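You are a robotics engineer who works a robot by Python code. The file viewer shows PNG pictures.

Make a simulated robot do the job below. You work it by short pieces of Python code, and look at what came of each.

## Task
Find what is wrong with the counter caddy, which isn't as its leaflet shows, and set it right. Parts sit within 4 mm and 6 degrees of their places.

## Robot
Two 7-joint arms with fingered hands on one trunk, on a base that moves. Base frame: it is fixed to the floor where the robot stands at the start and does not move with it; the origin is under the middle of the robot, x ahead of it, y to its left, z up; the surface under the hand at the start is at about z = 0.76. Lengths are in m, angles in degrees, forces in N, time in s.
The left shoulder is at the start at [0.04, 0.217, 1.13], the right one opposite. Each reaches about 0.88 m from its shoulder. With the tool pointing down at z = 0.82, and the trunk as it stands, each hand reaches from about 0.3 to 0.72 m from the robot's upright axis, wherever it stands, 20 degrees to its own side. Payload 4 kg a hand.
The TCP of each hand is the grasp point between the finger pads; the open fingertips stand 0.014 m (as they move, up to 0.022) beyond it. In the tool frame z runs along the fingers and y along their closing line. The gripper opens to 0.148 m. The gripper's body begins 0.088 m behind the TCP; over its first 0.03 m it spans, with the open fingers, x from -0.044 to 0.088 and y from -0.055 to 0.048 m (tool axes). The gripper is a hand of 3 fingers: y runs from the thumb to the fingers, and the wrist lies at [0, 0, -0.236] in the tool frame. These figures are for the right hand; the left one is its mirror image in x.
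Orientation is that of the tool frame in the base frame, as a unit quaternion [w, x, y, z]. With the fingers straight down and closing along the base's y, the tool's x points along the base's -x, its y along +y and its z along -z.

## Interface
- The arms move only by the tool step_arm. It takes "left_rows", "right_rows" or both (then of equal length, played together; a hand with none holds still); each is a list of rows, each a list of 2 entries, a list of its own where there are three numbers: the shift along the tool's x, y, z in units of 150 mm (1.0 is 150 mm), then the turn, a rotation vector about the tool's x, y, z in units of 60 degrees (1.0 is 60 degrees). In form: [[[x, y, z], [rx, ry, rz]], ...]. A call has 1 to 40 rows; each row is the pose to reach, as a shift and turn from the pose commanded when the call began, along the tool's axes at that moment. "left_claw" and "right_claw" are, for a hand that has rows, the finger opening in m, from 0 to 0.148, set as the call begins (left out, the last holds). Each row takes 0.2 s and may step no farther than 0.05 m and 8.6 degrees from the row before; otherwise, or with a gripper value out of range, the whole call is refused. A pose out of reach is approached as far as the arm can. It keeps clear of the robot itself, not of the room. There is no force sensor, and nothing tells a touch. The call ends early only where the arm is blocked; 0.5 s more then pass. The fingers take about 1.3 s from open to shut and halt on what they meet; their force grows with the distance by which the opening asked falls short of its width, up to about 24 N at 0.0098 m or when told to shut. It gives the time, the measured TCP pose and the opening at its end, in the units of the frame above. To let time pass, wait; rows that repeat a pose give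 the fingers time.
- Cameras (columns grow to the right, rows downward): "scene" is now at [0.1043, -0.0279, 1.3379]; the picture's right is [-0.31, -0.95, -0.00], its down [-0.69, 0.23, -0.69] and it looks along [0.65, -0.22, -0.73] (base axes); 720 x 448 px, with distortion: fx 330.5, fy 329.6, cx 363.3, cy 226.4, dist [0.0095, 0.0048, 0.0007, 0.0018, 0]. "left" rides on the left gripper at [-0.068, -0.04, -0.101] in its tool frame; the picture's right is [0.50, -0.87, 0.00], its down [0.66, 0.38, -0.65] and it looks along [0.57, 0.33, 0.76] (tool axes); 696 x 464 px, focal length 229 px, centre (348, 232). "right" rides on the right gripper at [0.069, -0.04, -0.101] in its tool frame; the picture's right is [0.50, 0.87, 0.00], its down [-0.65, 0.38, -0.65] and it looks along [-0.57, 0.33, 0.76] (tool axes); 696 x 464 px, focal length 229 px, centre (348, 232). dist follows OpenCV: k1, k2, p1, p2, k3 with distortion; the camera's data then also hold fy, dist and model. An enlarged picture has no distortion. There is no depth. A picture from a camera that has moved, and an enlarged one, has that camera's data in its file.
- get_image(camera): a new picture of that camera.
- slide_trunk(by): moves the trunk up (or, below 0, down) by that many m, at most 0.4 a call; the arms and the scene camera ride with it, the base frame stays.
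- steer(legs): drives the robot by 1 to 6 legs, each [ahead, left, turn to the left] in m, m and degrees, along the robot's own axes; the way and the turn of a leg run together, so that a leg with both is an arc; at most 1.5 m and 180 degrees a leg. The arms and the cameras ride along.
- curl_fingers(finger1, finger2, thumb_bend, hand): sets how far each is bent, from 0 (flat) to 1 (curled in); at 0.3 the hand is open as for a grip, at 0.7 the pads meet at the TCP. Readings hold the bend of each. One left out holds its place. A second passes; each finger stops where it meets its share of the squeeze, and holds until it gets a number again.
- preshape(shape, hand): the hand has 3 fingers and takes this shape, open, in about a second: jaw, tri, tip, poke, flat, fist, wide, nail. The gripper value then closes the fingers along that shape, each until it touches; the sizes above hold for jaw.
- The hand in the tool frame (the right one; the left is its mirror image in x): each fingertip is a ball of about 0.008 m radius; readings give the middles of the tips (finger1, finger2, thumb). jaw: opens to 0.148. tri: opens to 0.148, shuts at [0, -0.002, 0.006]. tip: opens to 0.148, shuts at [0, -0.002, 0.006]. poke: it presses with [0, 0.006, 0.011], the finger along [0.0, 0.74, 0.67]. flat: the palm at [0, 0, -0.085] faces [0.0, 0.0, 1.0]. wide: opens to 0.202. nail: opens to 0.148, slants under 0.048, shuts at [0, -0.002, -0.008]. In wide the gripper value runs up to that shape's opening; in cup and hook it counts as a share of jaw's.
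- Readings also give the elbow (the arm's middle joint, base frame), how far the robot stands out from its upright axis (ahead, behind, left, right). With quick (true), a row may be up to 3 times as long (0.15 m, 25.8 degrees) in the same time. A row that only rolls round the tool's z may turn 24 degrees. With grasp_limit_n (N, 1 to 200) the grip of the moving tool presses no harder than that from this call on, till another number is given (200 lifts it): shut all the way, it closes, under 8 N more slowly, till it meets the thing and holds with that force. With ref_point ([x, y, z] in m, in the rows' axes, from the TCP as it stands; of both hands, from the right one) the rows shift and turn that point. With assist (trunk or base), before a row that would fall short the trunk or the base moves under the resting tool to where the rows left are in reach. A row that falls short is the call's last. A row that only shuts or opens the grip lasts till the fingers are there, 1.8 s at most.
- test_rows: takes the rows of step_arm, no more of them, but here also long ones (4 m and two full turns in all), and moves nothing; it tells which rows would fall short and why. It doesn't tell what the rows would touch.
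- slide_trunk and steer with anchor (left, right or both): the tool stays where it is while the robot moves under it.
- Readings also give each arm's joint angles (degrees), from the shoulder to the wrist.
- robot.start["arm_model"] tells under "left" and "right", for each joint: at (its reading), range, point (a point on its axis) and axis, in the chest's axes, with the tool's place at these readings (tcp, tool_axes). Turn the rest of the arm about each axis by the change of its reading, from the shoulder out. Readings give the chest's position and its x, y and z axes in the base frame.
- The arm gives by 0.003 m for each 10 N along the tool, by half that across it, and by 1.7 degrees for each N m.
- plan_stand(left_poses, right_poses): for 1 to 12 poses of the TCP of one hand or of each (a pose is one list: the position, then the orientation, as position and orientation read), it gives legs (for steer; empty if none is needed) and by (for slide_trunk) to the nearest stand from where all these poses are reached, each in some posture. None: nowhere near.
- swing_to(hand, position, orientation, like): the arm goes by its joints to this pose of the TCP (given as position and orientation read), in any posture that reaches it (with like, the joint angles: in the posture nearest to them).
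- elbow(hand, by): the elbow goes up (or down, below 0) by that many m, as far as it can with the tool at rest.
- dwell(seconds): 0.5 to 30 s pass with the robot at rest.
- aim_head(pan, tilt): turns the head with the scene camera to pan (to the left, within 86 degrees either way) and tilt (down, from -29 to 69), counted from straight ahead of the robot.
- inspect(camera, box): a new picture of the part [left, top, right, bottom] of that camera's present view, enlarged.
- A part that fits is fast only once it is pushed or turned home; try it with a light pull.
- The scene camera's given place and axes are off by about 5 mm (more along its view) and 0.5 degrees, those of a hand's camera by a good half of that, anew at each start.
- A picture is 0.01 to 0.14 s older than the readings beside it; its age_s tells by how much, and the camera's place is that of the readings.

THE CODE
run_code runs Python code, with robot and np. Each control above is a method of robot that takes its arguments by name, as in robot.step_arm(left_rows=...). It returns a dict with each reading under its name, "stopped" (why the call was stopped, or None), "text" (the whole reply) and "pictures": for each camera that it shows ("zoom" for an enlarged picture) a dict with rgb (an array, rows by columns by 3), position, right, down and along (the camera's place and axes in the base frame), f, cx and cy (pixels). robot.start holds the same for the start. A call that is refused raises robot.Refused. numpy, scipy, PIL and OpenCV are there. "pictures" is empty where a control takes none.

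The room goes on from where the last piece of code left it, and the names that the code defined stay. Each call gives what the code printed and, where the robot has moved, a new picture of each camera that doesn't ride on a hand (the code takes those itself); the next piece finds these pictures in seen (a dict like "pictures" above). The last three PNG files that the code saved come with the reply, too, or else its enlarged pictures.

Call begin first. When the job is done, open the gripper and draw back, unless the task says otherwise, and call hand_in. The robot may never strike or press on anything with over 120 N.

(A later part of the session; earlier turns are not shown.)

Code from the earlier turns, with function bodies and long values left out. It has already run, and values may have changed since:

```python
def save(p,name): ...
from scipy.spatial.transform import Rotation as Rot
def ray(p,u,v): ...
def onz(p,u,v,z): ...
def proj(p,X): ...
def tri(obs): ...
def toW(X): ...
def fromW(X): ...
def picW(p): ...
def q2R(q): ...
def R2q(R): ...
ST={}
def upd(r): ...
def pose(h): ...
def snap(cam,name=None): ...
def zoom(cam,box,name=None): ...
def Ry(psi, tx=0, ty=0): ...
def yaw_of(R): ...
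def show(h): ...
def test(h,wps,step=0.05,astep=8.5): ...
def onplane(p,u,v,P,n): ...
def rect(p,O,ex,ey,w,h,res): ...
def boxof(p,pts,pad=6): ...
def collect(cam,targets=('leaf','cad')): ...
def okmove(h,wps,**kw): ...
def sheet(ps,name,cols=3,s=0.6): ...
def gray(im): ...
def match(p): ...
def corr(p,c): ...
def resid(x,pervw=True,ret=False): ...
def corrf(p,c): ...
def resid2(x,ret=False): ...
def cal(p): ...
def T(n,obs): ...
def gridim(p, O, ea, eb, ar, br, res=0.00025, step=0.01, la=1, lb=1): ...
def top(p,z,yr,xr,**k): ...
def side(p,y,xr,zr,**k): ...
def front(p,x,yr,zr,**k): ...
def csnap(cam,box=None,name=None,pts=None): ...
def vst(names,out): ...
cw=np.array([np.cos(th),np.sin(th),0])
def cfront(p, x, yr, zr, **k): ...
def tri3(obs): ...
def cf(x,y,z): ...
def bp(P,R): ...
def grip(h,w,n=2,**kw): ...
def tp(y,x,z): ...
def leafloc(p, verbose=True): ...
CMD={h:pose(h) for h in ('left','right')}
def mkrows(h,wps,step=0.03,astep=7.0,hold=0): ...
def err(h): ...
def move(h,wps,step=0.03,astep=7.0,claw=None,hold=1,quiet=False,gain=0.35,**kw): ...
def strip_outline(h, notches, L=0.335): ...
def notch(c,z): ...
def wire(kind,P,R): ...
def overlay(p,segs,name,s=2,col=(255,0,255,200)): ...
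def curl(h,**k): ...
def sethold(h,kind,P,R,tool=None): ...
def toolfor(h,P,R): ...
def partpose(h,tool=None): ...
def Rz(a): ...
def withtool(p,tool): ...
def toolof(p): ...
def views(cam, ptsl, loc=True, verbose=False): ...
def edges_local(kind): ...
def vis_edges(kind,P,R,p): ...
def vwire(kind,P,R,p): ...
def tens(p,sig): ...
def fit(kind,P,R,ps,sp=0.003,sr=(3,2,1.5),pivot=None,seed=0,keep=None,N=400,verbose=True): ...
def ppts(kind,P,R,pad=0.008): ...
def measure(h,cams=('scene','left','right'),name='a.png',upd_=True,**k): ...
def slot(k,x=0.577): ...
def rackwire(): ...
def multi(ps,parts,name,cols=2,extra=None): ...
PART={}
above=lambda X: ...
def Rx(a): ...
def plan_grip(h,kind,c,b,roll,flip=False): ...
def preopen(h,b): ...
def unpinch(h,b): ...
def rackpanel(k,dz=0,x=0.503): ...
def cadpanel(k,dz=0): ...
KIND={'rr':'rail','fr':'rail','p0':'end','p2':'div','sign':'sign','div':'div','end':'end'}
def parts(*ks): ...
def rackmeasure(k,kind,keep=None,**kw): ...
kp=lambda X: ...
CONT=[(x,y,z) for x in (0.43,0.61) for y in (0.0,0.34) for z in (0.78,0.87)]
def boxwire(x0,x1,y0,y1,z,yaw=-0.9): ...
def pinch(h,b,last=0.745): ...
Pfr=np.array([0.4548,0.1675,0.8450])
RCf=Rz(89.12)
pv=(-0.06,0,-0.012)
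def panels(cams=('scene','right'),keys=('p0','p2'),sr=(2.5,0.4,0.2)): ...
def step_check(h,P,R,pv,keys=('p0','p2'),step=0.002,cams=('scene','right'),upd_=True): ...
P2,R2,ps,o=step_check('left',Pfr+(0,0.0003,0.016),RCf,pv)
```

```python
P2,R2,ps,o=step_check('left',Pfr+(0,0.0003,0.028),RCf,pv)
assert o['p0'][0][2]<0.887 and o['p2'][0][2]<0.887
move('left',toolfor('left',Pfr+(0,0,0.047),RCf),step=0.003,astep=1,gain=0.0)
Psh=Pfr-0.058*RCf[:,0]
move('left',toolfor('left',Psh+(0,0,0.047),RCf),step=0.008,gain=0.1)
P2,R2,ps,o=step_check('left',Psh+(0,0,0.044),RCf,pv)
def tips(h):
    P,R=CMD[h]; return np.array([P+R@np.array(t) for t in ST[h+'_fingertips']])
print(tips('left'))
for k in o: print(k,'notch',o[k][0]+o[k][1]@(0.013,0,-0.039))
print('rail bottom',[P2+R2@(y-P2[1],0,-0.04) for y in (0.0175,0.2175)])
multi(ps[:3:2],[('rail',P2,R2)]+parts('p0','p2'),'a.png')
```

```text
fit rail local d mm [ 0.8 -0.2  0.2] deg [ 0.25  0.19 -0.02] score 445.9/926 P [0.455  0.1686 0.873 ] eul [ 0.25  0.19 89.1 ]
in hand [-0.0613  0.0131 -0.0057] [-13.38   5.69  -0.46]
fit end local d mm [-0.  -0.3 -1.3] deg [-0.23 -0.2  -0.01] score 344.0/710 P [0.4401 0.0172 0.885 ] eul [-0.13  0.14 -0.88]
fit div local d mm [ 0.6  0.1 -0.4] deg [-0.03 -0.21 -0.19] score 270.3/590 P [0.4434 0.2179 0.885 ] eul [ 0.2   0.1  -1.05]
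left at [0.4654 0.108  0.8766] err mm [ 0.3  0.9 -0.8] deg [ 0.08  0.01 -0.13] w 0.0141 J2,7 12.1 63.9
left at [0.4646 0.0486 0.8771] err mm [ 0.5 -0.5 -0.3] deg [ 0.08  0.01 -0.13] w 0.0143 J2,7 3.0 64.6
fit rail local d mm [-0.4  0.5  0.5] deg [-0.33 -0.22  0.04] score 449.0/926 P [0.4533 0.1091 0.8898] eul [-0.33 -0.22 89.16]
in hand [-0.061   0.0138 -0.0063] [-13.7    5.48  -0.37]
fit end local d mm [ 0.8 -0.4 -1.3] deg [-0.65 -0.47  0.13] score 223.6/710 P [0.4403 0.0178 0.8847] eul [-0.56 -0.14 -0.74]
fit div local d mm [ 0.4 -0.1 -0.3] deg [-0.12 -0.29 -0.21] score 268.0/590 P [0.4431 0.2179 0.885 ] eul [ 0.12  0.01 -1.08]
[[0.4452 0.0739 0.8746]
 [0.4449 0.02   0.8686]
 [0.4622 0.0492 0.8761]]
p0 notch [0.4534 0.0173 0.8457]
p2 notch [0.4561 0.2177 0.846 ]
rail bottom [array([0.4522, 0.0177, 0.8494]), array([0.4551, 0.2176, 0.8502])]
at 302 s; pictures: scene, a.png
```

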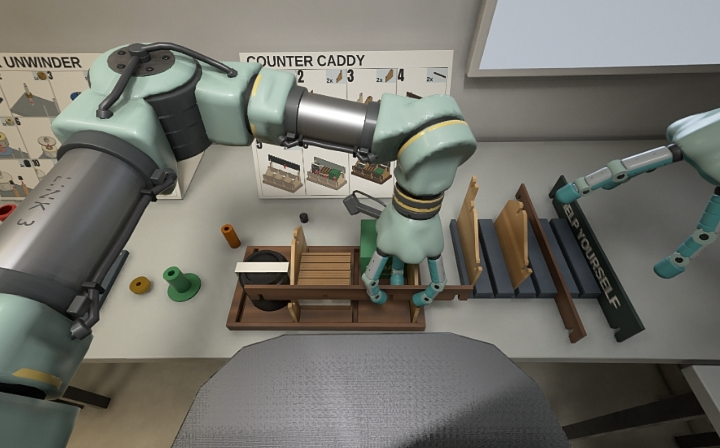

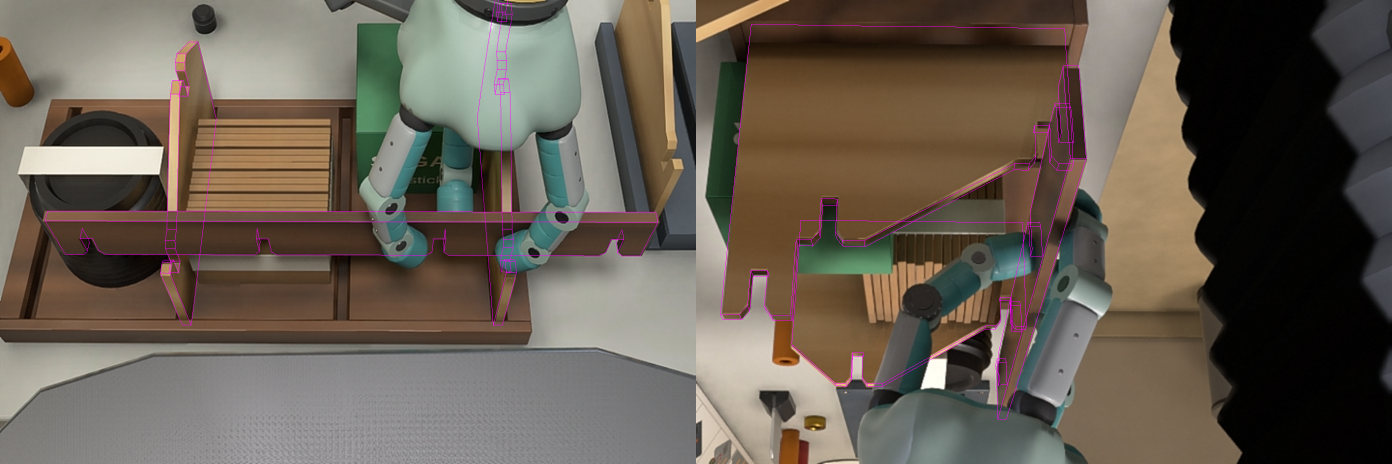

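```python
Pfr=np.array([0.4553,0.1675,0.8455]); RCf=Rz(89.2)
Psh=Pfr-0.041*RCf[:,0]
move('left',toolfor('left',Psh+(0,0,0.044),RCf),step=0.006,gain=0.0)
P2,R2,ps,o=step_check('left',Psh+(0,0,0.033),RCf,pv)
print('rail bottom',[P2+R2@(y-P2[1],0,-0.04) for y in (0.0175,0.2175)])
if abs(P2[2]-0.8785)<0.002 and np.abs(Rot.from_matrix(R2).as_euler('xyz',degrees=True)[:2]).max()<2:
    move('left',toolfor('left',Psh+(0,0,0.021),RCf),step=0.002,gain=0.0); print(tips('left'))
    curl('left',finger1=0.57,finger2=0.545,thumb_bend=0.68); curl('left',thumb_bend=0.66)
    P,R=CMD['left']; move('left',(P+(0,0,0.035),R),step=0.006)
    Pq=Psh+(0,0,0.0205)
    ps=[views(c,[ppts('rail',Pq,RCf)])[0] for c in ('scene','left','right')]
    P2,R2=fit('rail',Pq,RCf,ps,sp=0.0015,sr=(3,0.4,0.3),pivot=(0,0,-0.03)); o,pp=panels()
multi(ps[:3:2],[('rail',P2,R2)]+parts('p0','p2'),'a.png')
```

```text
left at [0.4656 0.0659 0.8723] err mm [ 0.1 -0.5 -2. ] deg [-0.45  0.2   0.01] w 0.0143 J2,7 6.0 64.2
fit rail local d mm [ 0.2 -0.2  0.4] deg [ 0.84  0.82 -0.15] score 438.2/926 P [0.4552 0.1269 0.878 ] eul [ 0.83  0.82 89.05]
in hand [-0.0614  0.0132 -0.0059] [-12.87   6.27  -0.66]
fit end local d mm [ 0.1 -0.3 -0.9] deg [ 0.19 -0.33 -0.13] score 252.9/710 P [0.4399 0.0166 0.8853] eul [ 0.29  0.01 -1.  ]
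fit div local d mm [ 0.7 -0.  -0.2] deg [-0.08 -0.34 -0.25] score 265.7/590 P [0.4432 0.2179 0.885 ] eul [ 0.15 -0.03 -1.11]
rail bottom [array([0.4528, 0.017 , 0.8396]), array([0.4561, 0.2169, 0.8367])]
left at [0.4666 0.0663 0.8509] err mm [ 1.2  0.  -0.2] deg [-0.1   0.11 -0.29] w 0.0142 J2,7 5.1 65.2
[[0.4463 0.091  0.8513]
 [0.4462 0.0372 0.8448]
 [0.4624 0.0662 0.8529]]
left w 0.0273 [[-0.0208, 0.0189, 0.0085], [0.0317, 0.0185, 0.0072], [0.0, -0.0176, 0.0102]] [0.59, 0.54, 0.68]
left w 0.0292 [[-0.0283, 0.0191, 0.0065], [0.029, 0.0189, 0.0077], [0.0007, -0.0159, 0.005]] [0.56, 0.55, 0.66]
left at [0.4681 0.0677 0.8867] err mm [2.7 1.4 0.6] deg [-0.21  0.33 -0.21] w 0.0288 J2,7 5.5 64.2
fit rail local d mm [ 0.  -0.2 -3.2] deg [-0.54  0.19 -0.12] score 425.9/936 P [0.4546 0.1266 0.8628] eul [-0.54  0.19 89.08]
fit end local d mm [ 0.2 -1.4 -1.1] deg [-0.55  0.11 -0.06] score 240.4/710 P [0.4409 0.0169 0.8856] eul [-0.45  0.45 -0.93]
fit div local d mm [ 1.7  0.1 -0. ] deg [-0.29 -0.55 -0.09] score 276.7/590 P [0.4439 0.2183 0.8849] eul [-0.06 -0.24 -0.96]
at 311 s; pictures: scene, a.png
```

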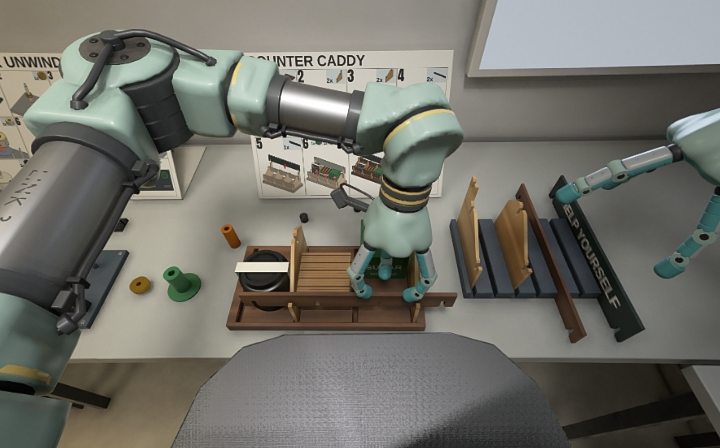

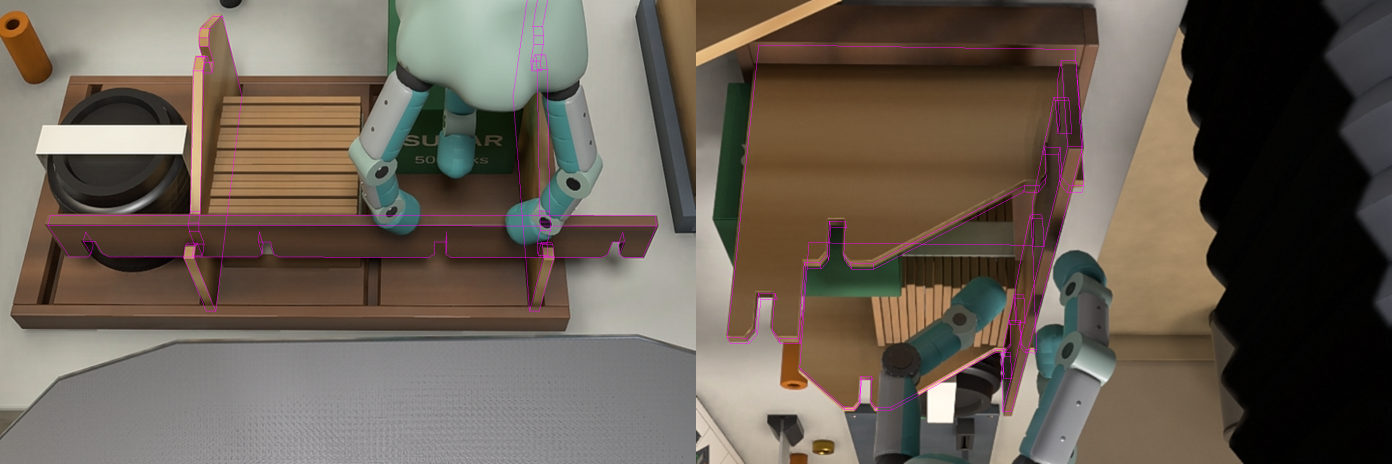

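```python
Pq=np.array([0.4546,0.1266,0.8640])
plan_grip('left','rail',(0.1175-Pq[1],-0.010),0.625,-10.5)
curl('left',finger1=0.575,finger2=0.575,thumb_bend=0.66)
move('left',toolfor('left',Pq+(0,0,0.035),RCf),step=0.01,astep=3,gain=0.3,grasp_limit_n=12)
move('left',toolfor('left',Pq+(0,0,0.025),RCf),step=0.01,gain=0.3)
pv_=views('left',[None],verbose=True)[0]
P2,R2=fit('rail',Pq,RCf,[pv_],sp=0.0015,sr=(0.2,0.1,0.2))
ps=[views(c,[ppts('rail',Pq,RCf)],verbose=True)[0] for c in ('scene','right')]
P3,R3=fit('rail',Pq,RCf,ps,sp=0.0015,sr=(1,0.3,0.2))
multi([ps[0],pv_],[('rail',P2,R2)],'a.png')
```

```text
left w 0.0278 [[-0.0281, 0.0163, 0.0055], [0.0278, 0.0165, 0.0065], [0.0007, -0.0159, 0.005]] [0.57, 0.57, 0.66]
left at [0.4585 0.1196 0.8947] err mm [-0.6  2.1  0.5] deg [ 0.17 -0.03 -0.01] w 0.0277 J2,7 17.7 67.6
left at [0.459  0.1167 0.8838] err mm [-0.1 -0.7 -0.4] deg [-0.11  0.17  0.02] w 0.0277 J2,7 17.6 67.8
fit rail local d mm [-0.3 -0.1 -0.5] deg [0.23 0.01 0.32] score 128.9/253 P [0.4547 0.1263 0.8635] eul [ 0.23  0.01 89.52]
scene n 81 dpos [ 0.044   0.3469 -0.644 ] drot [0.0224 0.0126 0.0041] rms 0.11528122113932682
right n 55 dpos [ 0.099  -0.1684 -0.2658] drot [-0.0822 -0.0307 -0.0747] rms 0.12817793826820584
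fit rail local d mm [0.  0.5 1. ] deg [-0.08 -0.15 -0.05] score 346.5/726 P [0.4541 0.1266 0.865 ] eul [-0.08 -0.15 89.15]
at 314 s; pictures: scene, a.png
```

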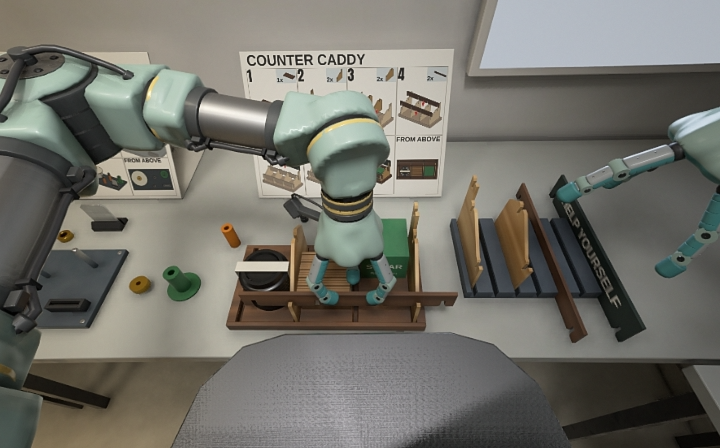

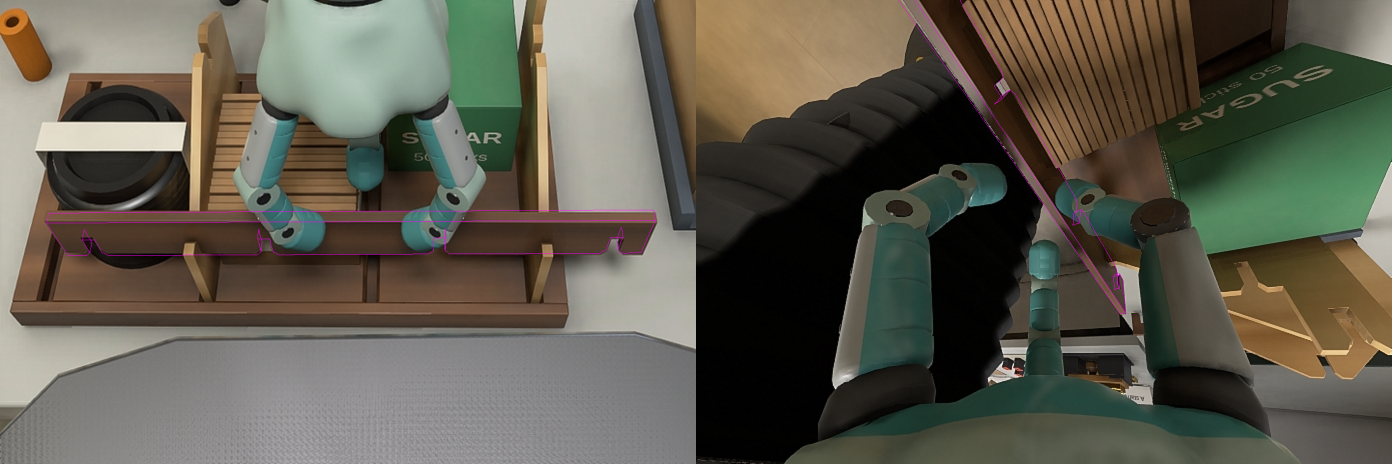

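```python
Pq=np.array([0.4545,0.1266,0.8645])
move('left',toolfor('left',Pq,RCf),step=0.005,gain=0.15)
pinch('left',0.625,0.745)
pv=(-0.009,0,-0.010)
P2,R2,ps,o=step_check('left',Pq+(0,0,0.006),RCf,pv)
if max(o[k][0][2] for k in o)<0.887:
    P2,R2,ps,o=step_check('left',Pq+(0,0,0.027),RCf,pv)
print(ST['left_fingertips'])
multi(ps[:3:2],[('rail',P2,R2)]+parts('p0','p2'),'a.png')
```

```text
left at [0.4586 0.1163 0.8588] err mm [-0.4 -1.1 -0.9] deg [-0.05  0.26  0.01] w 0.0277 J2,7 17.3 68.6
left w 0.0114 [[-0.0203, 0.0137, 0.0067], [0.022, 0.0135, 0.0047], [-0.0002, -0.0041, 0.0048]] [0.61, 0.6, 0.7]
fit rail local d mm [0.7 0.2 0.2] deg [ 2.27  0.38 -0.12] score 487.6/983 P [0.4547 0.1273 0.8706] eul [ 2.27  0.38 89.09]
in hand [-0.0098  0.0052 -0.004 ] [-8.23  0.37 -0.16]
fit end local d mm [-0.6 -0.6 -1.2] deg [-0.24 -0.08  0.04] score 334.9/710 P [0.4397 0.0169 0.8853] eul [-0.14  0.25 -0.83]
fit div local d mm [-0.5 -0.2  0.3] deg [-0.05 -0.04 -0.14] score 261.2/590 P [0.4427 0.2176 0.8859] eul [ 0.19  0.27 -1.  ]
fit rail local d mm [0.3 0.6 0.2] deg [ 3.7  -0.58 -0.01] score 481.3/983 P [0.4546 0.1268 0.8918] eul [ 3.7  -0.58 89.17]
in hand [-0.01    0.0052 -0.0043] [-4.53 -0.22 -0.14]
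fit end local d mm [-0.5 -0.7 -1.2] deg [-0.23 -0.1   0.  ] score 331.9/710 P [0.4397 0.0169 0.8852] eul [-0.13  0.23 -0.87]
fit div local d mm [-0.2 -0.2 -0.2] deg [-0.04 -0.24 -0.07] score 264.1/590 P [0.4426 0.2175 0.8852] eul [ 0.19  0.07 -0.93]
[[-0.0188, 0.0119, 0.0058], [0.0207, 0.0121, 0.0062], [-0.0003, -0.005, 0.0049]]
at 325 s; pictures: scene, a.png
```

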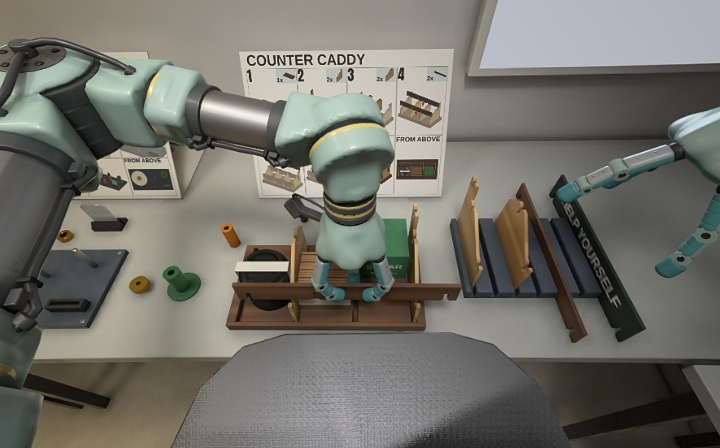

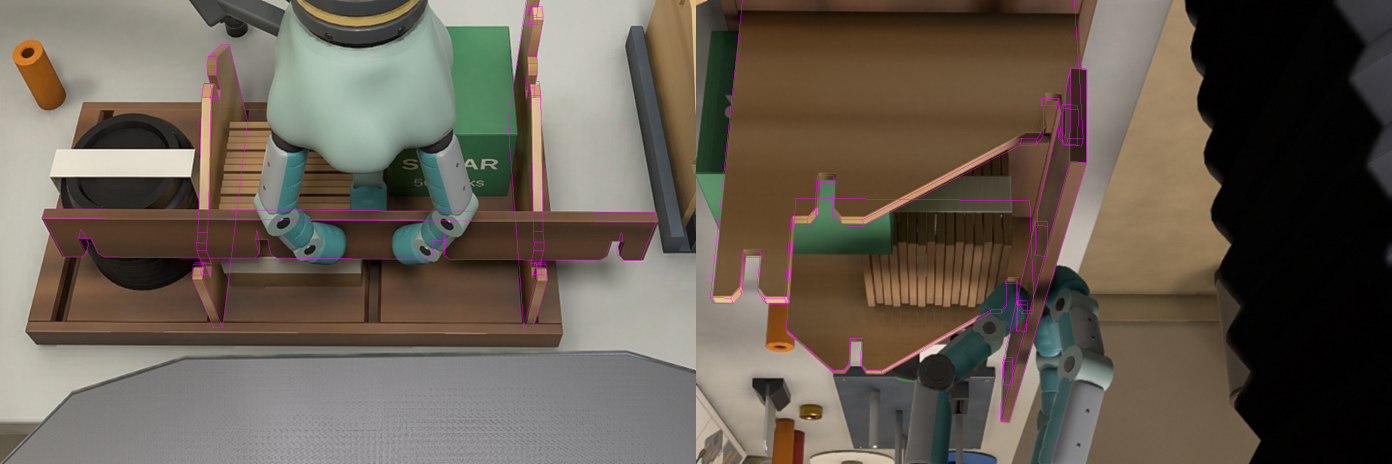

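```python
move('left',toolfor('left',np.array([0.458,0.127,0.96]),RCf),step=0.01)
okmove('left',[toolfor('left',np.array([0.48,0.20,0.99]),RCf),toolfor('left',np.array([0.56,0.62,0.98]),RCf)],step=0.02)
print(ST['left_fingertips'])
SC1=views('scene',[CONT],verbose=True)[0]
o,pp=panels()
PART['p0']=o['p0'];PART['p2']=o['p2']
top(SC1,0.782,(0.35,-0.01),(0.61,0.42),res=0.0003).save('a.png')
snap('left','b.png')
```

```text
left at [0.4614 0.1168 0.9549] err mm [-1.4 -0.1 -0.4] deg [-0.16  0.11 -0.28] w 0.0108 J2,7 17.7 69.9
left at [0.5645 0.6088 0.9746] err mm [-0.3 -1.1 -0.7] deg [ 0.27 -0.31  0.21] w 0.0107 J2,7 69.8 -26.7
[[-0.0188, 0.0119, 0.0058], [0.0207, 0.0121, 0.0062], [-0.0003, -0.005, 0.0049]]
scene n 148 dpos [ 0.0084  0.7045 -0.6461] drot [0.0296 0.0376 0.0122] rms 0.10671880996306692
fit end local d mm [-0.3 -0.6 -1.5] deg [-0.27 -0.2  -0.02] score 348.6/710 P [0.4397 0.017  0.8848] eul [-0.17  0.13 -0.89]
fit div local d mm [-0.1 -0.3 -0.4] deg [-0.22 -0.41 -0.07] score 322.3/590 P [0.4423 0.2177 0.8847] eul [ 0.02 -0.11 -0.94]
at 333 s; pictures: scene, a.png, b.png
```

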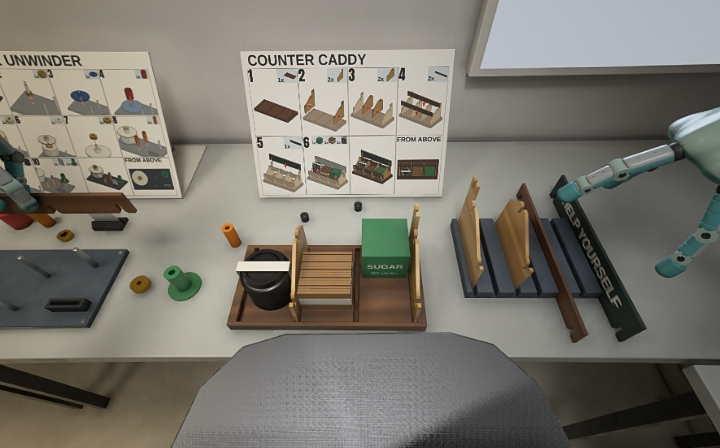

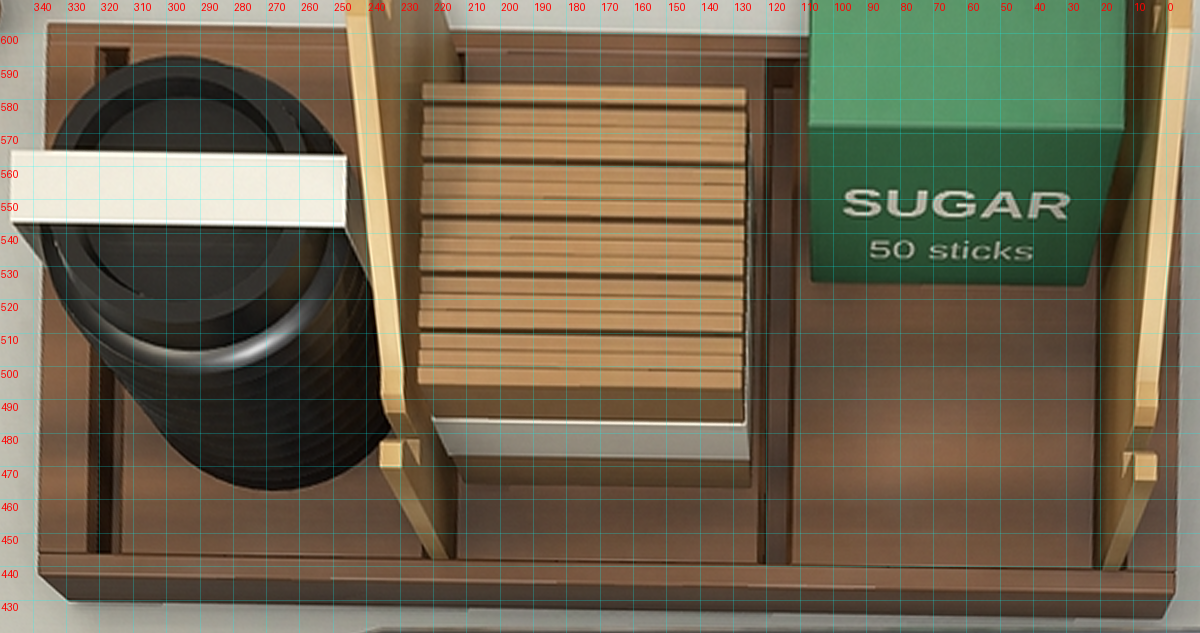

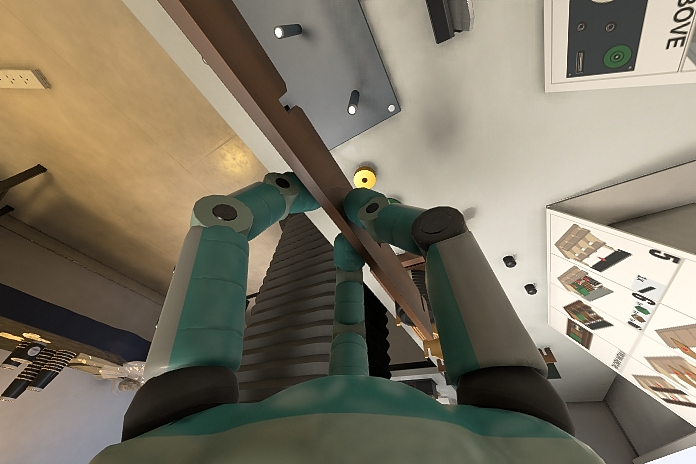

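```python
Rb=Ry(89.2,0,8)
def tcp_for_tip(Xw,tip,R): return np.array(Xw)-R@np.array(tip)
curl('right',finger1=0.60,finger2=0.60,thumb_bend=0.22)
F0=np.array([0.5130,0.0668,0.8550]); tipf=(0,0.0132,0.0062)
okmove('right',[((0.52,-0.05,1.03),Ry(80)),(tcp_for_tip(F0+(0,0,0.12),tipf,Rb),Rb)])
move('right',(tcp_for_tip(F0+(0,0,0.04),tipf,Rb),Rb),step=0.015)
move('right',(tcp_for_tip(F0+(0,0,0.02),tipf,Rb),Rb),step=0.01)
print(ST['right_fingertips'],tips('right'))
move('right',(tcp_for_tip(F0,tipf,Rb),Rb),step=0.004,gain=0.2)
curl('right',thumb_bend=0.27); print(tips('right'))
GB=[(x,y,z) for x in (0.44,0.63) for y in (0.0,0.13) for z in (0.80,0.87)]
p=views('scene',[GB])[0]; pr=views('right',[None])[0]
multi([p,pr],parts('p0'),'a.png',extra=boxwire(0.5235,0.6045,0.0242,0.1063,0.859))
```

```text
right w 0.1039 [[0.0341, 0.0189, 0.0116], [-0.0332, 0.0195, 0.0123], [-0.0003, -0.0938, 0.0006]] [0.52, 0.52, 0.31]
right at [0.5257 0.0666 0.9777] err mm [-1.2 -0.1 -1.6] deg [-0.15  0.15  0.05] w 0.0987 J2,7 19.2 51.9
right at [0.528  0.0668 0.8993] err mm [ 1.   0.2 -0. ] deg [-0.18  0.3  -0.01] w 0.0987 J2,7 19.2 56.0
right at [0.5275 0.0666 0.8805] err mm [0.6 0.  1.2] deg [ 0.17 -0.21  0.06] w 0.0987 J2,7 19.4 57.0
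[[0.0227, 0.0127, 0.0075], [-0.0237, 0.0121, 0.0062], [0.0001, -0.0982, -0.0013]] [[0.5132 0.0441 0.8741]
 [0.5146 0.0905 0.8752]
 [0.6246 0.0652 0.8675]]
right at [0.5264 0.0661 0.8587] err mm [-0.5 -0.5 -0.6] deg [ 0.17 -0.21  0.06] w 0.0987 J2,7 19.2 57.7
right w 0.0946 [[0.0227, 0.0127, 0.0075], [-0.0237, 0.0121, 0.0062], [0.0004, -0.0939, 0.0013]] [0.6, 0.6, 0.3]
[[0.5129 0.044  0.8535]
 [0.5143 0.0904 0.8547]
 [0.6196 0.0648 0.8449]]
at 345 s; pictures: scene, a.png
```

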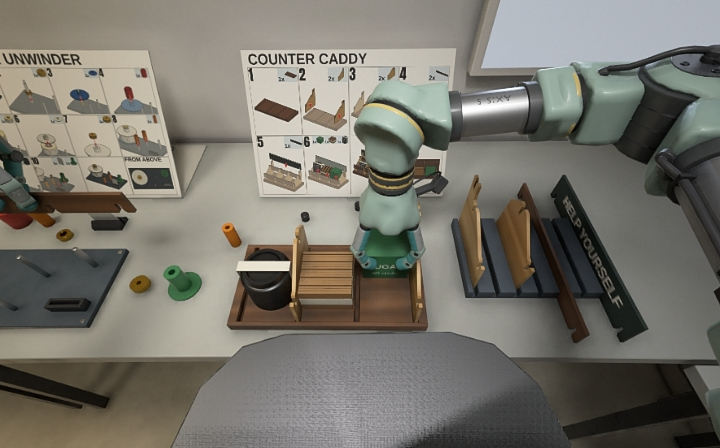

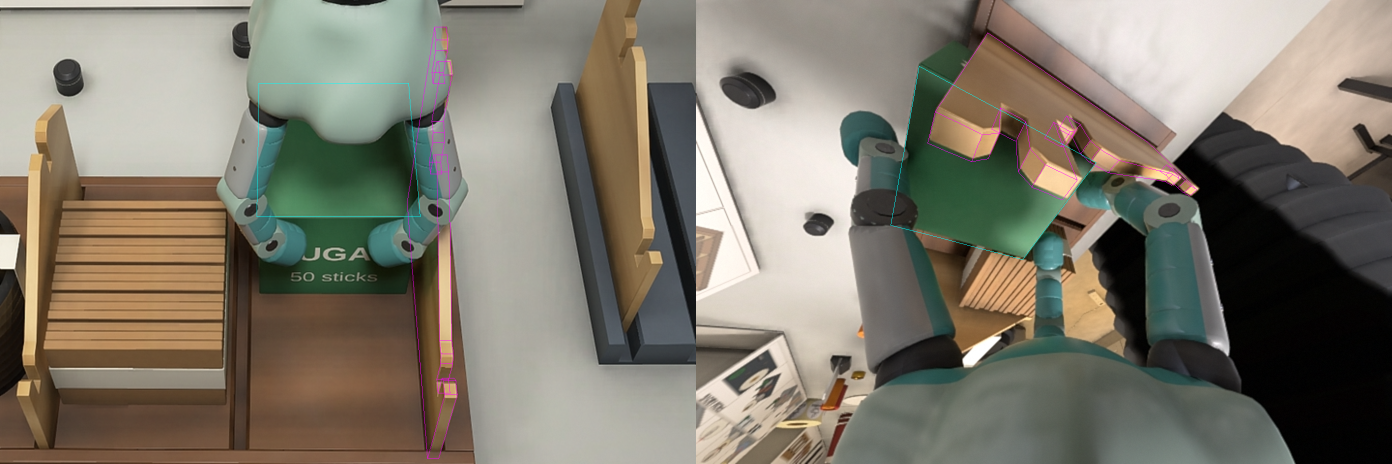

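```python
curl('right',thumb_bend=0.29); upd(robot.dwell(seconds=1)); print(ST['right_fingertips'],ST['right_bend'])
F1=F0-0.030*cw
move('right',(tcp_for_tip(F1,tipf,Rb),Rb),step=0.003,gain=0)
print(ST['right_fingertips'],ST['right_bend'])
p=views('scene',[GB])[0]; pr=views('right',[None])[0]
multi([p,pr],parts('p0'),'a.png',extra=boxwire(0.5235-.028,0.6045-.028,0.0247,0.1068,0.859))
```

```text
right w 0.0922 [[0.0227, 0.0127, 0.0075], [-0.0237, 0.0121, 0.0062], [-0.0006, -0.0906, 0.0031]] [0.6, 0.6, 0.3]
[[0.0227, 0.0127, 0.0075], [-0.0237, 0.0121, 0.0062], [0.0003, -0.0916, 0.0021]] [0.6, 0.6, 0.3]
right at [0.4974 0.0664 0.8586] err mm [ 0.5 -0.7 -0.7] deg [ 0.16 -0.21 -0.04] w 0.0916 J2,7 19.6 63.8
[[0.0227, 0.0127, 0.0075], [-0.0237, 0.0121, 0.0062], [-0.0002, -0.0914, 0.0018]] [0.6, 0.6, 0.31]
at 350 s; pictures: scene, a.png
```

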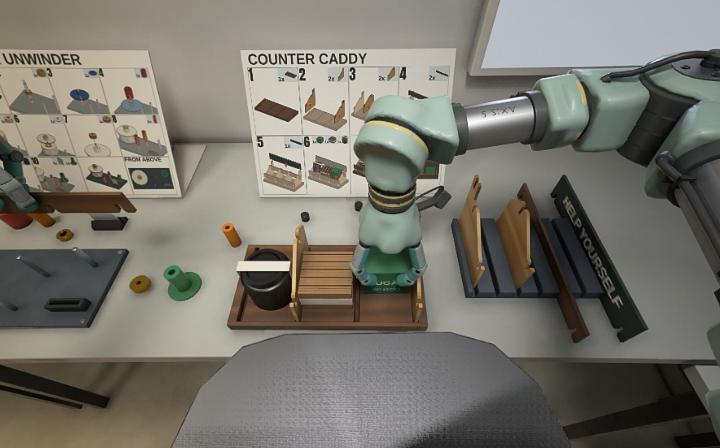

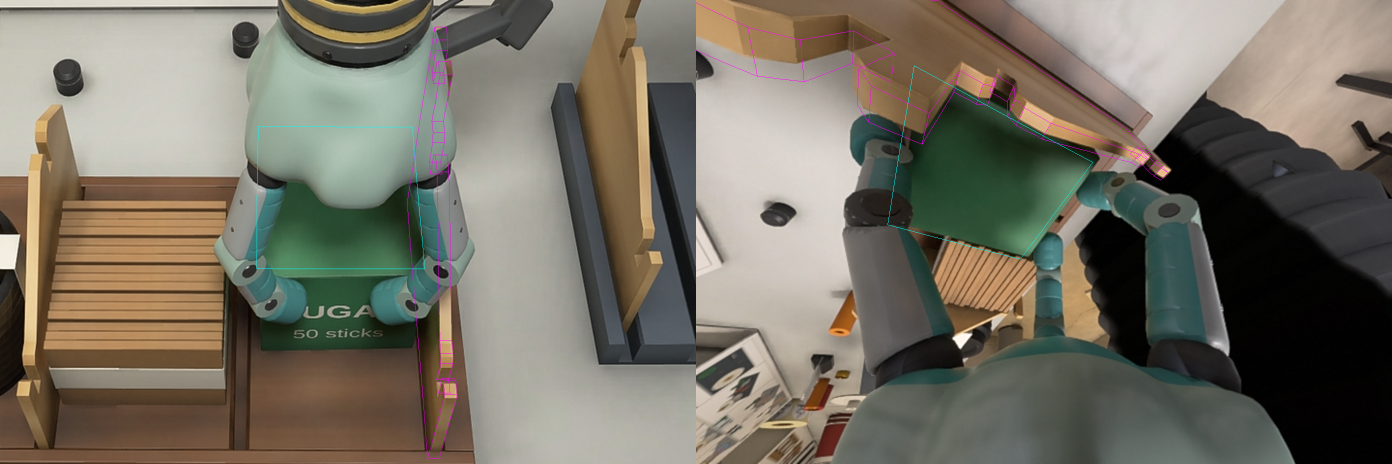

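```python
F2=F0-0.0605*cw+(0,0.0005,0)
move('right',(tcp_for_tip(F2,tipf,Rb),Rb),step=0.003,gain=0)
curl('right',thumb_bend=0.22)
move('right',[(tcp_for_tip(F2-0.002*cw,tipf,Rb),Rb),(tcp_for_tip(F2-0.002*cw+(0,0,0.04),tipf,Rb),Rb)],step=0.005)
move('right',[((0.47,0.07,1.0),Ry(89)),((0.50,-0.20,1.0),Ry(60,25,0))],step=0.03)
SC1=views('scene',[CONT])[0]
o,pp=panels()
top(SC1,0.859,(0.24,-0.01),(0.61,0.43),res=0.0004).save('a.png')
```

```text
right at [0.467  0.0689 0.8604] err mm [0.5 0.9 1.1] deg [ 0.16 -0.21 -0.04] w 0.0916 J2,7 19.3 70.1
right w 0.0996 [[0.0227, 0.0127, 0.0075], [-0.0237, 0.0121, 0.0062], [0.0007, -0.0989, -0.0025]] [0.6, 0.6, 0.23]
right at [0.4647 0.0677 0.899 ] err mm [ 0.2 -0.4 -0.3] deg [ 0.13 -0.05 -0.03] w 0.0983 J2,7 19.7 69.2
right at [ 0.5008 -0.1981  0.9995] err mm [ 0.8  1.9 -0.5] deg [-0.2  -0.04 -0.22] w 0.0983 J2,7 75.4 43.6
fit end local d mm [0.1 0.3 0.2] deg [ 0.17 -0.04  0.05] score 335.7/709 P [0.4398 0.017  0.8849] eul [-0.    0.1  -0.84]
fit div local d mm [-0.1 -0.1  0.1] deg [-0.03 -0.01 -0.04] score 279.2/587 P [0.4422 0.2177 0.8848] eul [-0.01 -0.12 -0.98]
at 360 s; pictures: scene, a.png
```

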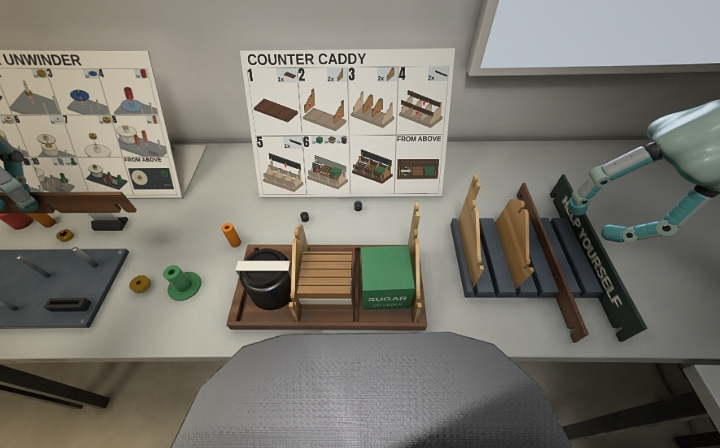

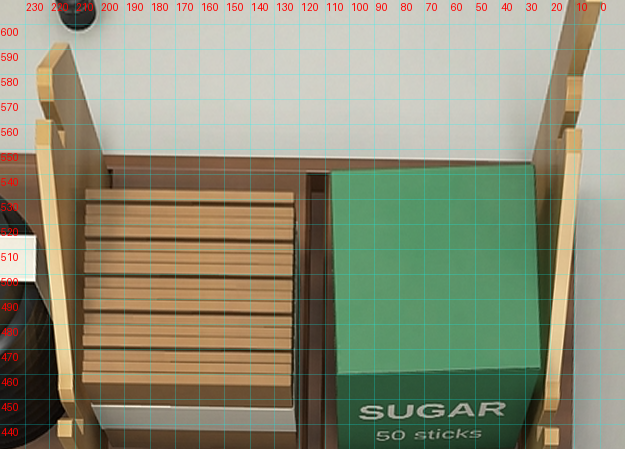

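```python
F3=np.array([0.4525,0.0675,0.8545]); Rb=Ry(89.1,0,8)
okmove('right',[((0.47,0.05,1.0),Ry(85)),(tcp_for_tip(F3+(0,0,0.05),tipf,Rb),Rb)])
move('right',(tcp_for_tip(F3+(0,0,0.02),tipf,Rb),Rb),step=0.01)
move('right',(tcp_for_tip(F3,tipf,Rb),Rb),step=0.004,gain=0.2)
for t in (0.28,0.30,0.315,0.33): curl('right',thumb_bend=t)
print(tips('right'))
GB=[(x,y,z) for x in (0.44,0.56) for y in (0.0,0.13) for z in (0.80,0.87)]
p=views('scene',[GB])[0]; pr=views('right',[None])[0]
multi([p,pr],parts('p0'),'a.png',extra=boxwire(0.4603,0.5413,0.025,0.1075,0.859))
```

```text
right at [0.4678 0.0657 0.9074] err mm [ 1.3 -1.6 -1.4] deg [-0.08 -0.17 -0.02] w 0.0983 J2,7 19.9 68.6
right at [0.4662 0.066  0.8791] err mm [-0.2 -1.3  0.3] deg [-0.08 -0.17 -0.02] w 0.0983 J2,7 19.5 69.7
right at [0.466  0.0684 0.8604] err mm [-0.5  1.1  1.6] deg [-0.08 -0.17 -0.02] w 0.0983 J2,7 19.2 70.3
right w 0.093 [[0.0227, 0.0127, 0.0075], [-0.0237, 0.0121, 0.0062], [-0.0008, -0.0918, 0.0018]] [0.6, 0.6, 0.3]
right w 0.0932 [[0.0227, 0.0127, 0.0075], [-0.0233, 0.0127, 0.0047], [-0.0008, -0.0918, 0.0018]] [0.6, 0.6, 0.3]
right w 0.0886 [[0.0227, 0.0127, 0.0075], [-0.0234, 0.0139, 0.0056], [0.0, -0.0878, 0.004]] [0.6, 0.6, 0.32]
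right w 0.086 [[0.024, 0.0135, 0.005], [-0.0238, 0.0143, 0.0066], [-0.0007, -0.0835, 0.005]] [0.6, 0.59, 0.33]
[[0.4519 0.0437 0.8561]
 [0.4516 0.0915 0.8545]
 [0.5483 0.0669 0.8426]]
at 371 s; pictures: scene, a.png
```

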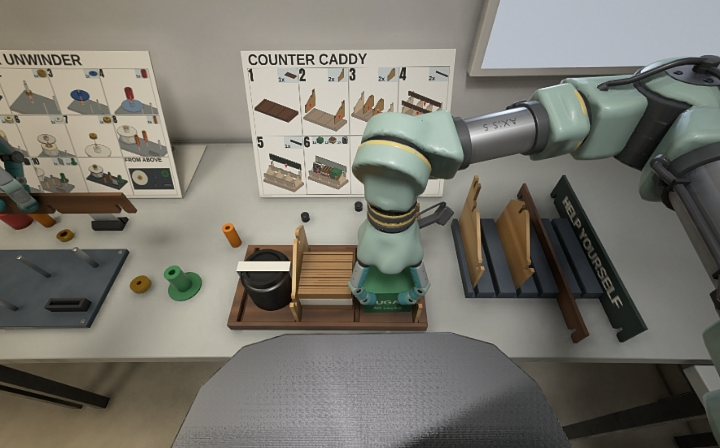

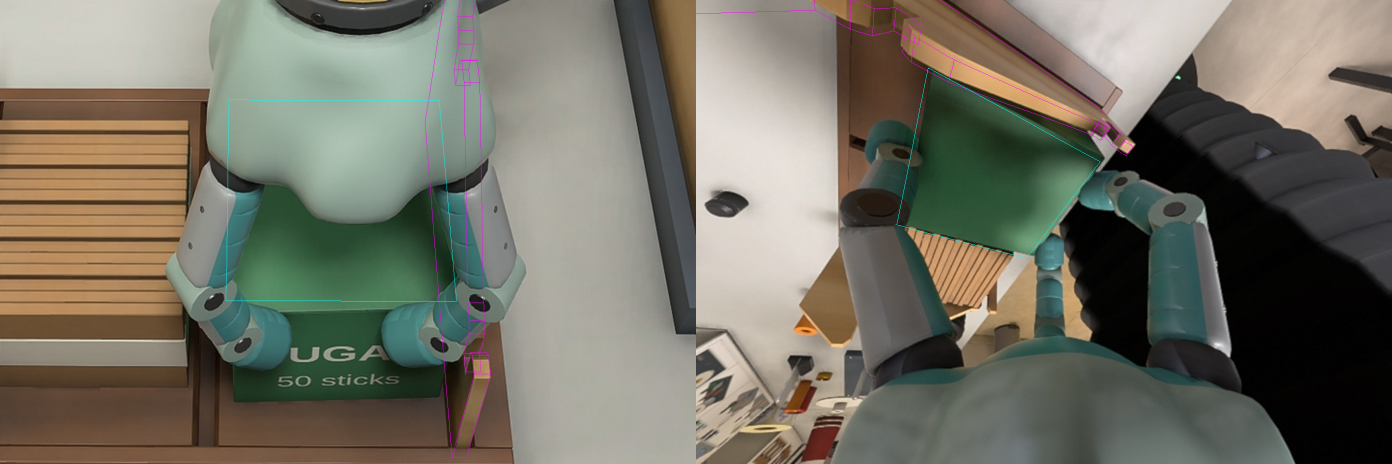

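```python
P,R=CMD['right']; c0=np.array([0.497,0.066,P[2]]); dR=Rz(-2.2)
move('right',(c0+dR@(P-c0)+(0.003,0.0005,0),dR@R),step=0.001,astep=0.6,gain=0)
p=views('scene',[GB])[0]
a=top(p,0.859,(0.125,0.005),(0.48,0.42),res=0.0002)
curl('right',finger1=0.575,finger2=0.575,thumb_bend=0.29); curl('right',thumb_bend=0.25)
P,R=CMD['right']
move('right',(P+(0,0,0.04),R),step=0.005)
move('right',[((0.47,0.07,1.0),Ry(89)),((0.50,-0.18,1.0),Ry(30))],step=0.03)
SC1=views('scene',[CONT])[0]
top(SC1,0.859,(0.14,-0.01),(0.57,0.43),res=0.0003).save('a.png')
```

```text
right at [0.4686 0.0704 0.861 ] err mm [-0.8  1.2  1.9] deg [0.02 0.4  0.01] w 0.0855 J2,7 19.2 71.5
right w 0.0957 [[0.0273, 0.016, 0.0046], [-0.0251, 0.0182, 0.0074], [-0.0007, -0.0908, 0.0034]] [0.57, 0.57, 0.3]
right w 0.0994 [[0.0273, 0.016, 0.0046], [-0.0286, 0.0159, 0.006], [-0.0005, -0.0944, 0.0006]] [0.57, 0.57, 0.3]
right at [0.4683 0.0697 0.9   ] err mm [-1.2  0.5  0.9] deg [ 0.04  0.24 -0.05] w 0.1008 J2,7 19.4 70.5
right at [ 0.5    -0.1799  1.0003] err mm [-0.   0.1  0.3] deg [-0.05  0.36  0.08] w 0.1001 J2,7 60.2 85.7
at 380 s; pictures: scene, a.png
```

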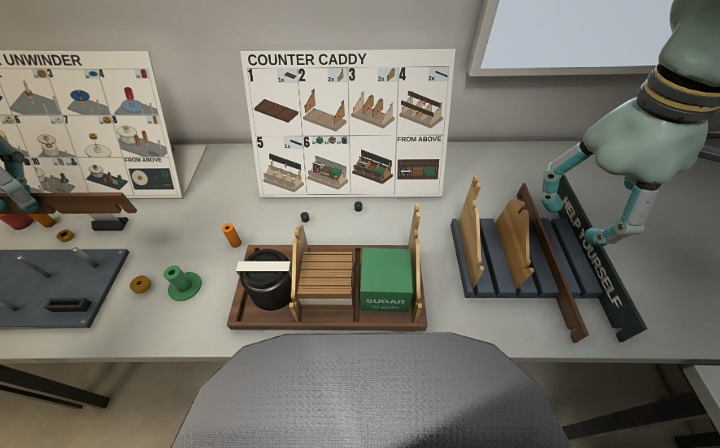

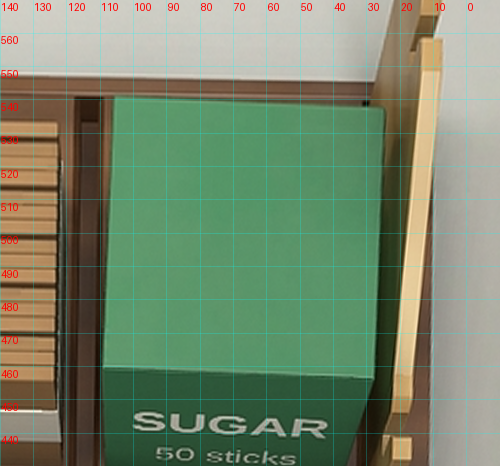

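```python
curl('right',finger1=0.60,finger2=0.60,thumb_bend=0.2)
okmove('right',[((0.47,0.05,1.0),Ry(85)),((0.455,0.068,0.90),Ry(89.2))])
move('right',((0.455,0.068,0.875),Ry(89.2)),step=0.01)
move('right',((0.455,0.068,0.8605),Ry(89.2)),step=0.004,gain=0.25); print(ST['right_fingertips'])
move('right',((0.4632,0.068,0.8605),Ry(89.2)),step=0.001,gain=0)
move('right',[((0.458,0.068,0.8605),Ry(89.2)),((0.458,0.068,0.90),Ry(89.2))],step=0.005)
move('right',[((0.47,0.07,1.0),Ry(89)),((0.52,-0.18,1.0),Ry(30))],step=0.03)
SC1=views('scene',[CONT])[0]
top(SC1,0.859,(0.14,-0.01),(0.57,0.43),res=0.0003).save('a.png')
```

```text
right w 0.101 [[0.0227, 0.0127, 0.0066], [-0.023, 0.0132, 0.0063], [0.0, -0.1, -0.0024]] [0.6, 0.6, 0.27]
right at [0.4545 0.0693 0.8997] err mm [-0.5  1.3 -0.3] deg [ 0.09 -0.06 -0.06] w 0.1005 J2,7 18.0 79.3
right at [0.4561 0.0667 0.8754] err mm [ 1.1 -1.3  0.4] deg [ 0.06  0.09 -0.06] w 0.1011 J2,7 18.3 79.8
right at [0.4554 0.0674 0.8611] err mm [ 0.4 -0.6  0.6] deg [ 0.09 -0.06 -0.06] w 0.1006 J2,7 18.1 80.4
[[0.0227, 0.0127, 0.0066], [-0.023, 0.0132, 0.0063], [0.0003, -0.0998, -0.0016]]
right at [0.4629 0.0666 0.8606] err mm [-0.3 -1.4  0.1] deg [ 0.09 -0.06 -0.06] w 0.0999 J2,7 18.2 78.9
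right at [0.4581 0.0677 0.9011] err mm [ 0.1 -0.3  1.1] deg [ 0.09 -0.06 -0.06] w 0.1012 J2,7 18.4 78.3
right at [ 0.5208 -0.1811  0.9984] err mm [ 0.8 -1.1 -1.6] deg [-0.2   0.41 -0.15] w 0.1012 J2,7 58.6 83.2
at 395 s; pictures: scene, a.png
```

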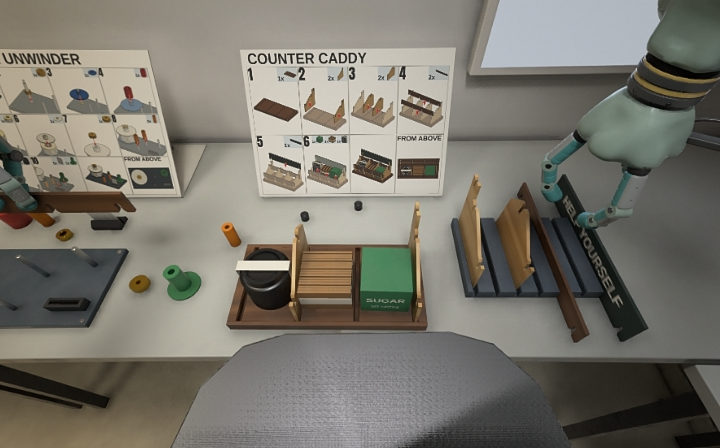

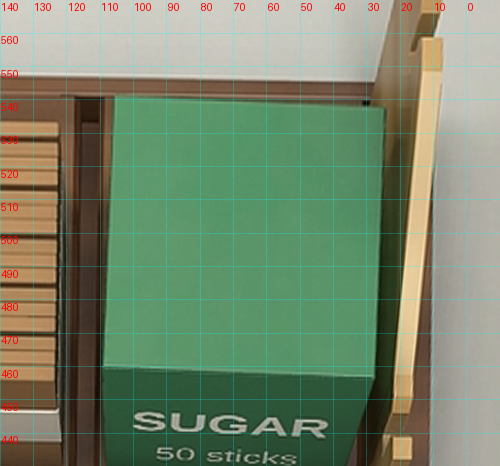

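```python
okmove('right',[((0.47,0.05,1.0),Ry(85)),((0.458,0.068,0.90),Ry(89.2))],quiet=True)
move('right',((0.458,0.068,0.875),Ry(89.2)),step=0.01,quiet=True)
move('right',((0.458,0.068,0.8605),Ry(89.2)),step=0.004,gain=0.25)
move('right',((0.4660,0.068,0.8605),Ry(89.2)),step=0.001,gain=0); print(ST['right_fingertips'])
move('right',[((0.460,0.068,0.8605),Ry(89.2)),((0.460,0.068,0.88),Ry(89.2))],step=0.005)
p=views('scene',[GB])[0]
top(p,0.859,(0.125,0.005),(0.485,0.425),res=0.0002).save('a.png')
```

```text
right at [0.458  0.0683 0.8603] err mm [ 0.   0.3 -0.2] deg [-0.19  0.13 -0.06] w 0.1012 J2,7 17.8 79.7
right at [0.4661 0.0676 0.8602] err mm [ 0.1 -0.4 -0.3] deg [-0.25  0.03 -0.06] w 0.1014 J2,7 18.2 78.3
[[0.0233, 0.0137, 0.0055], [-0.023, 0.0132, 0.0063], [-0.0003, -0.1003, -0.0025]]
right at [0.4611 0.0679 0.8811] err mm [ 1.1 -0.1  1.1] deg [-0.25  0.03 -0.06] w 0.1008 J2,7 18.1 78.6
at 404 s; pictures: scene, a.png
```

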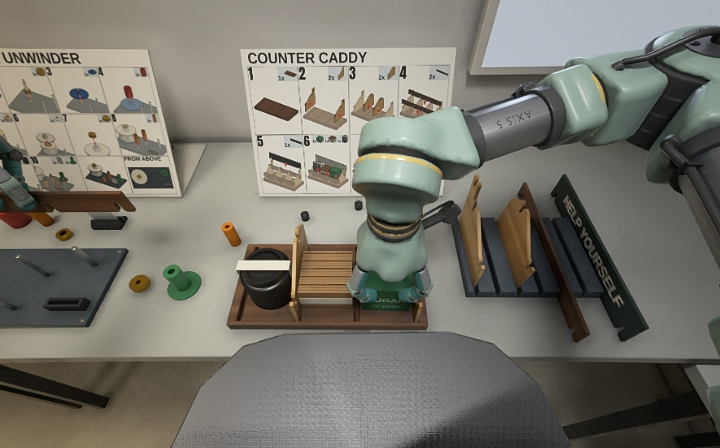

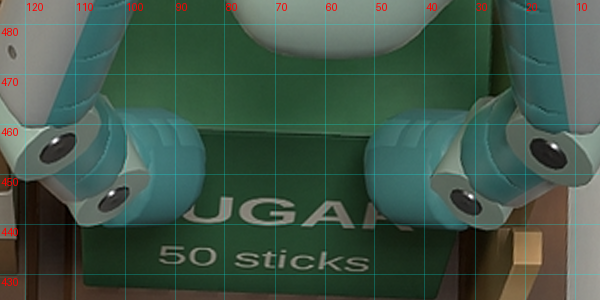

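```python
move('right',((0.461,0.068,0.8600),Ry(89.6)),step=0.004,gain=0.1)
move('right',((0.4686,0.068,0.8600),Ry(89.6)),step=0.001,gain=0); print(ST['right_fingertips'])
move('right',[((0.462,0.068,0.8605),Ry(89.2)),((0.462,0.068,0.88),Ry(89.2))],step=0.005)
p=views('scene',[GB])[0]
top(p,0.859,(0.125,0.005),(0.485,0.425),res=0.0002).save('a.png')
```

```text
right at [0.4607 0.0682 0.8601] err mm [-0.3  0.2  0.1] deg [0.22 0.13 0.05] w 0.1008 J2,7 18.3 78.6
right at [0.4666 0.0685 0.8609] err mm [-2.   0.5  0.9] deg [0.16 0.03 0.05] w 0.0995 J2,7 18.6 77.2
[[0.0241, 0.0109, 0.0056], [-0.0229, 0.0137, 0.0063], [-0.0003, -0.1003, -0.0025]]
right at [0.4623 0.069  0.8809] err mm [0.3 1.  0.9] deg [ 0.06  0.09 -0.06] w 0.1013 J2,7 18.5 78.2
at 410 s; pictures: scene, a.png
```

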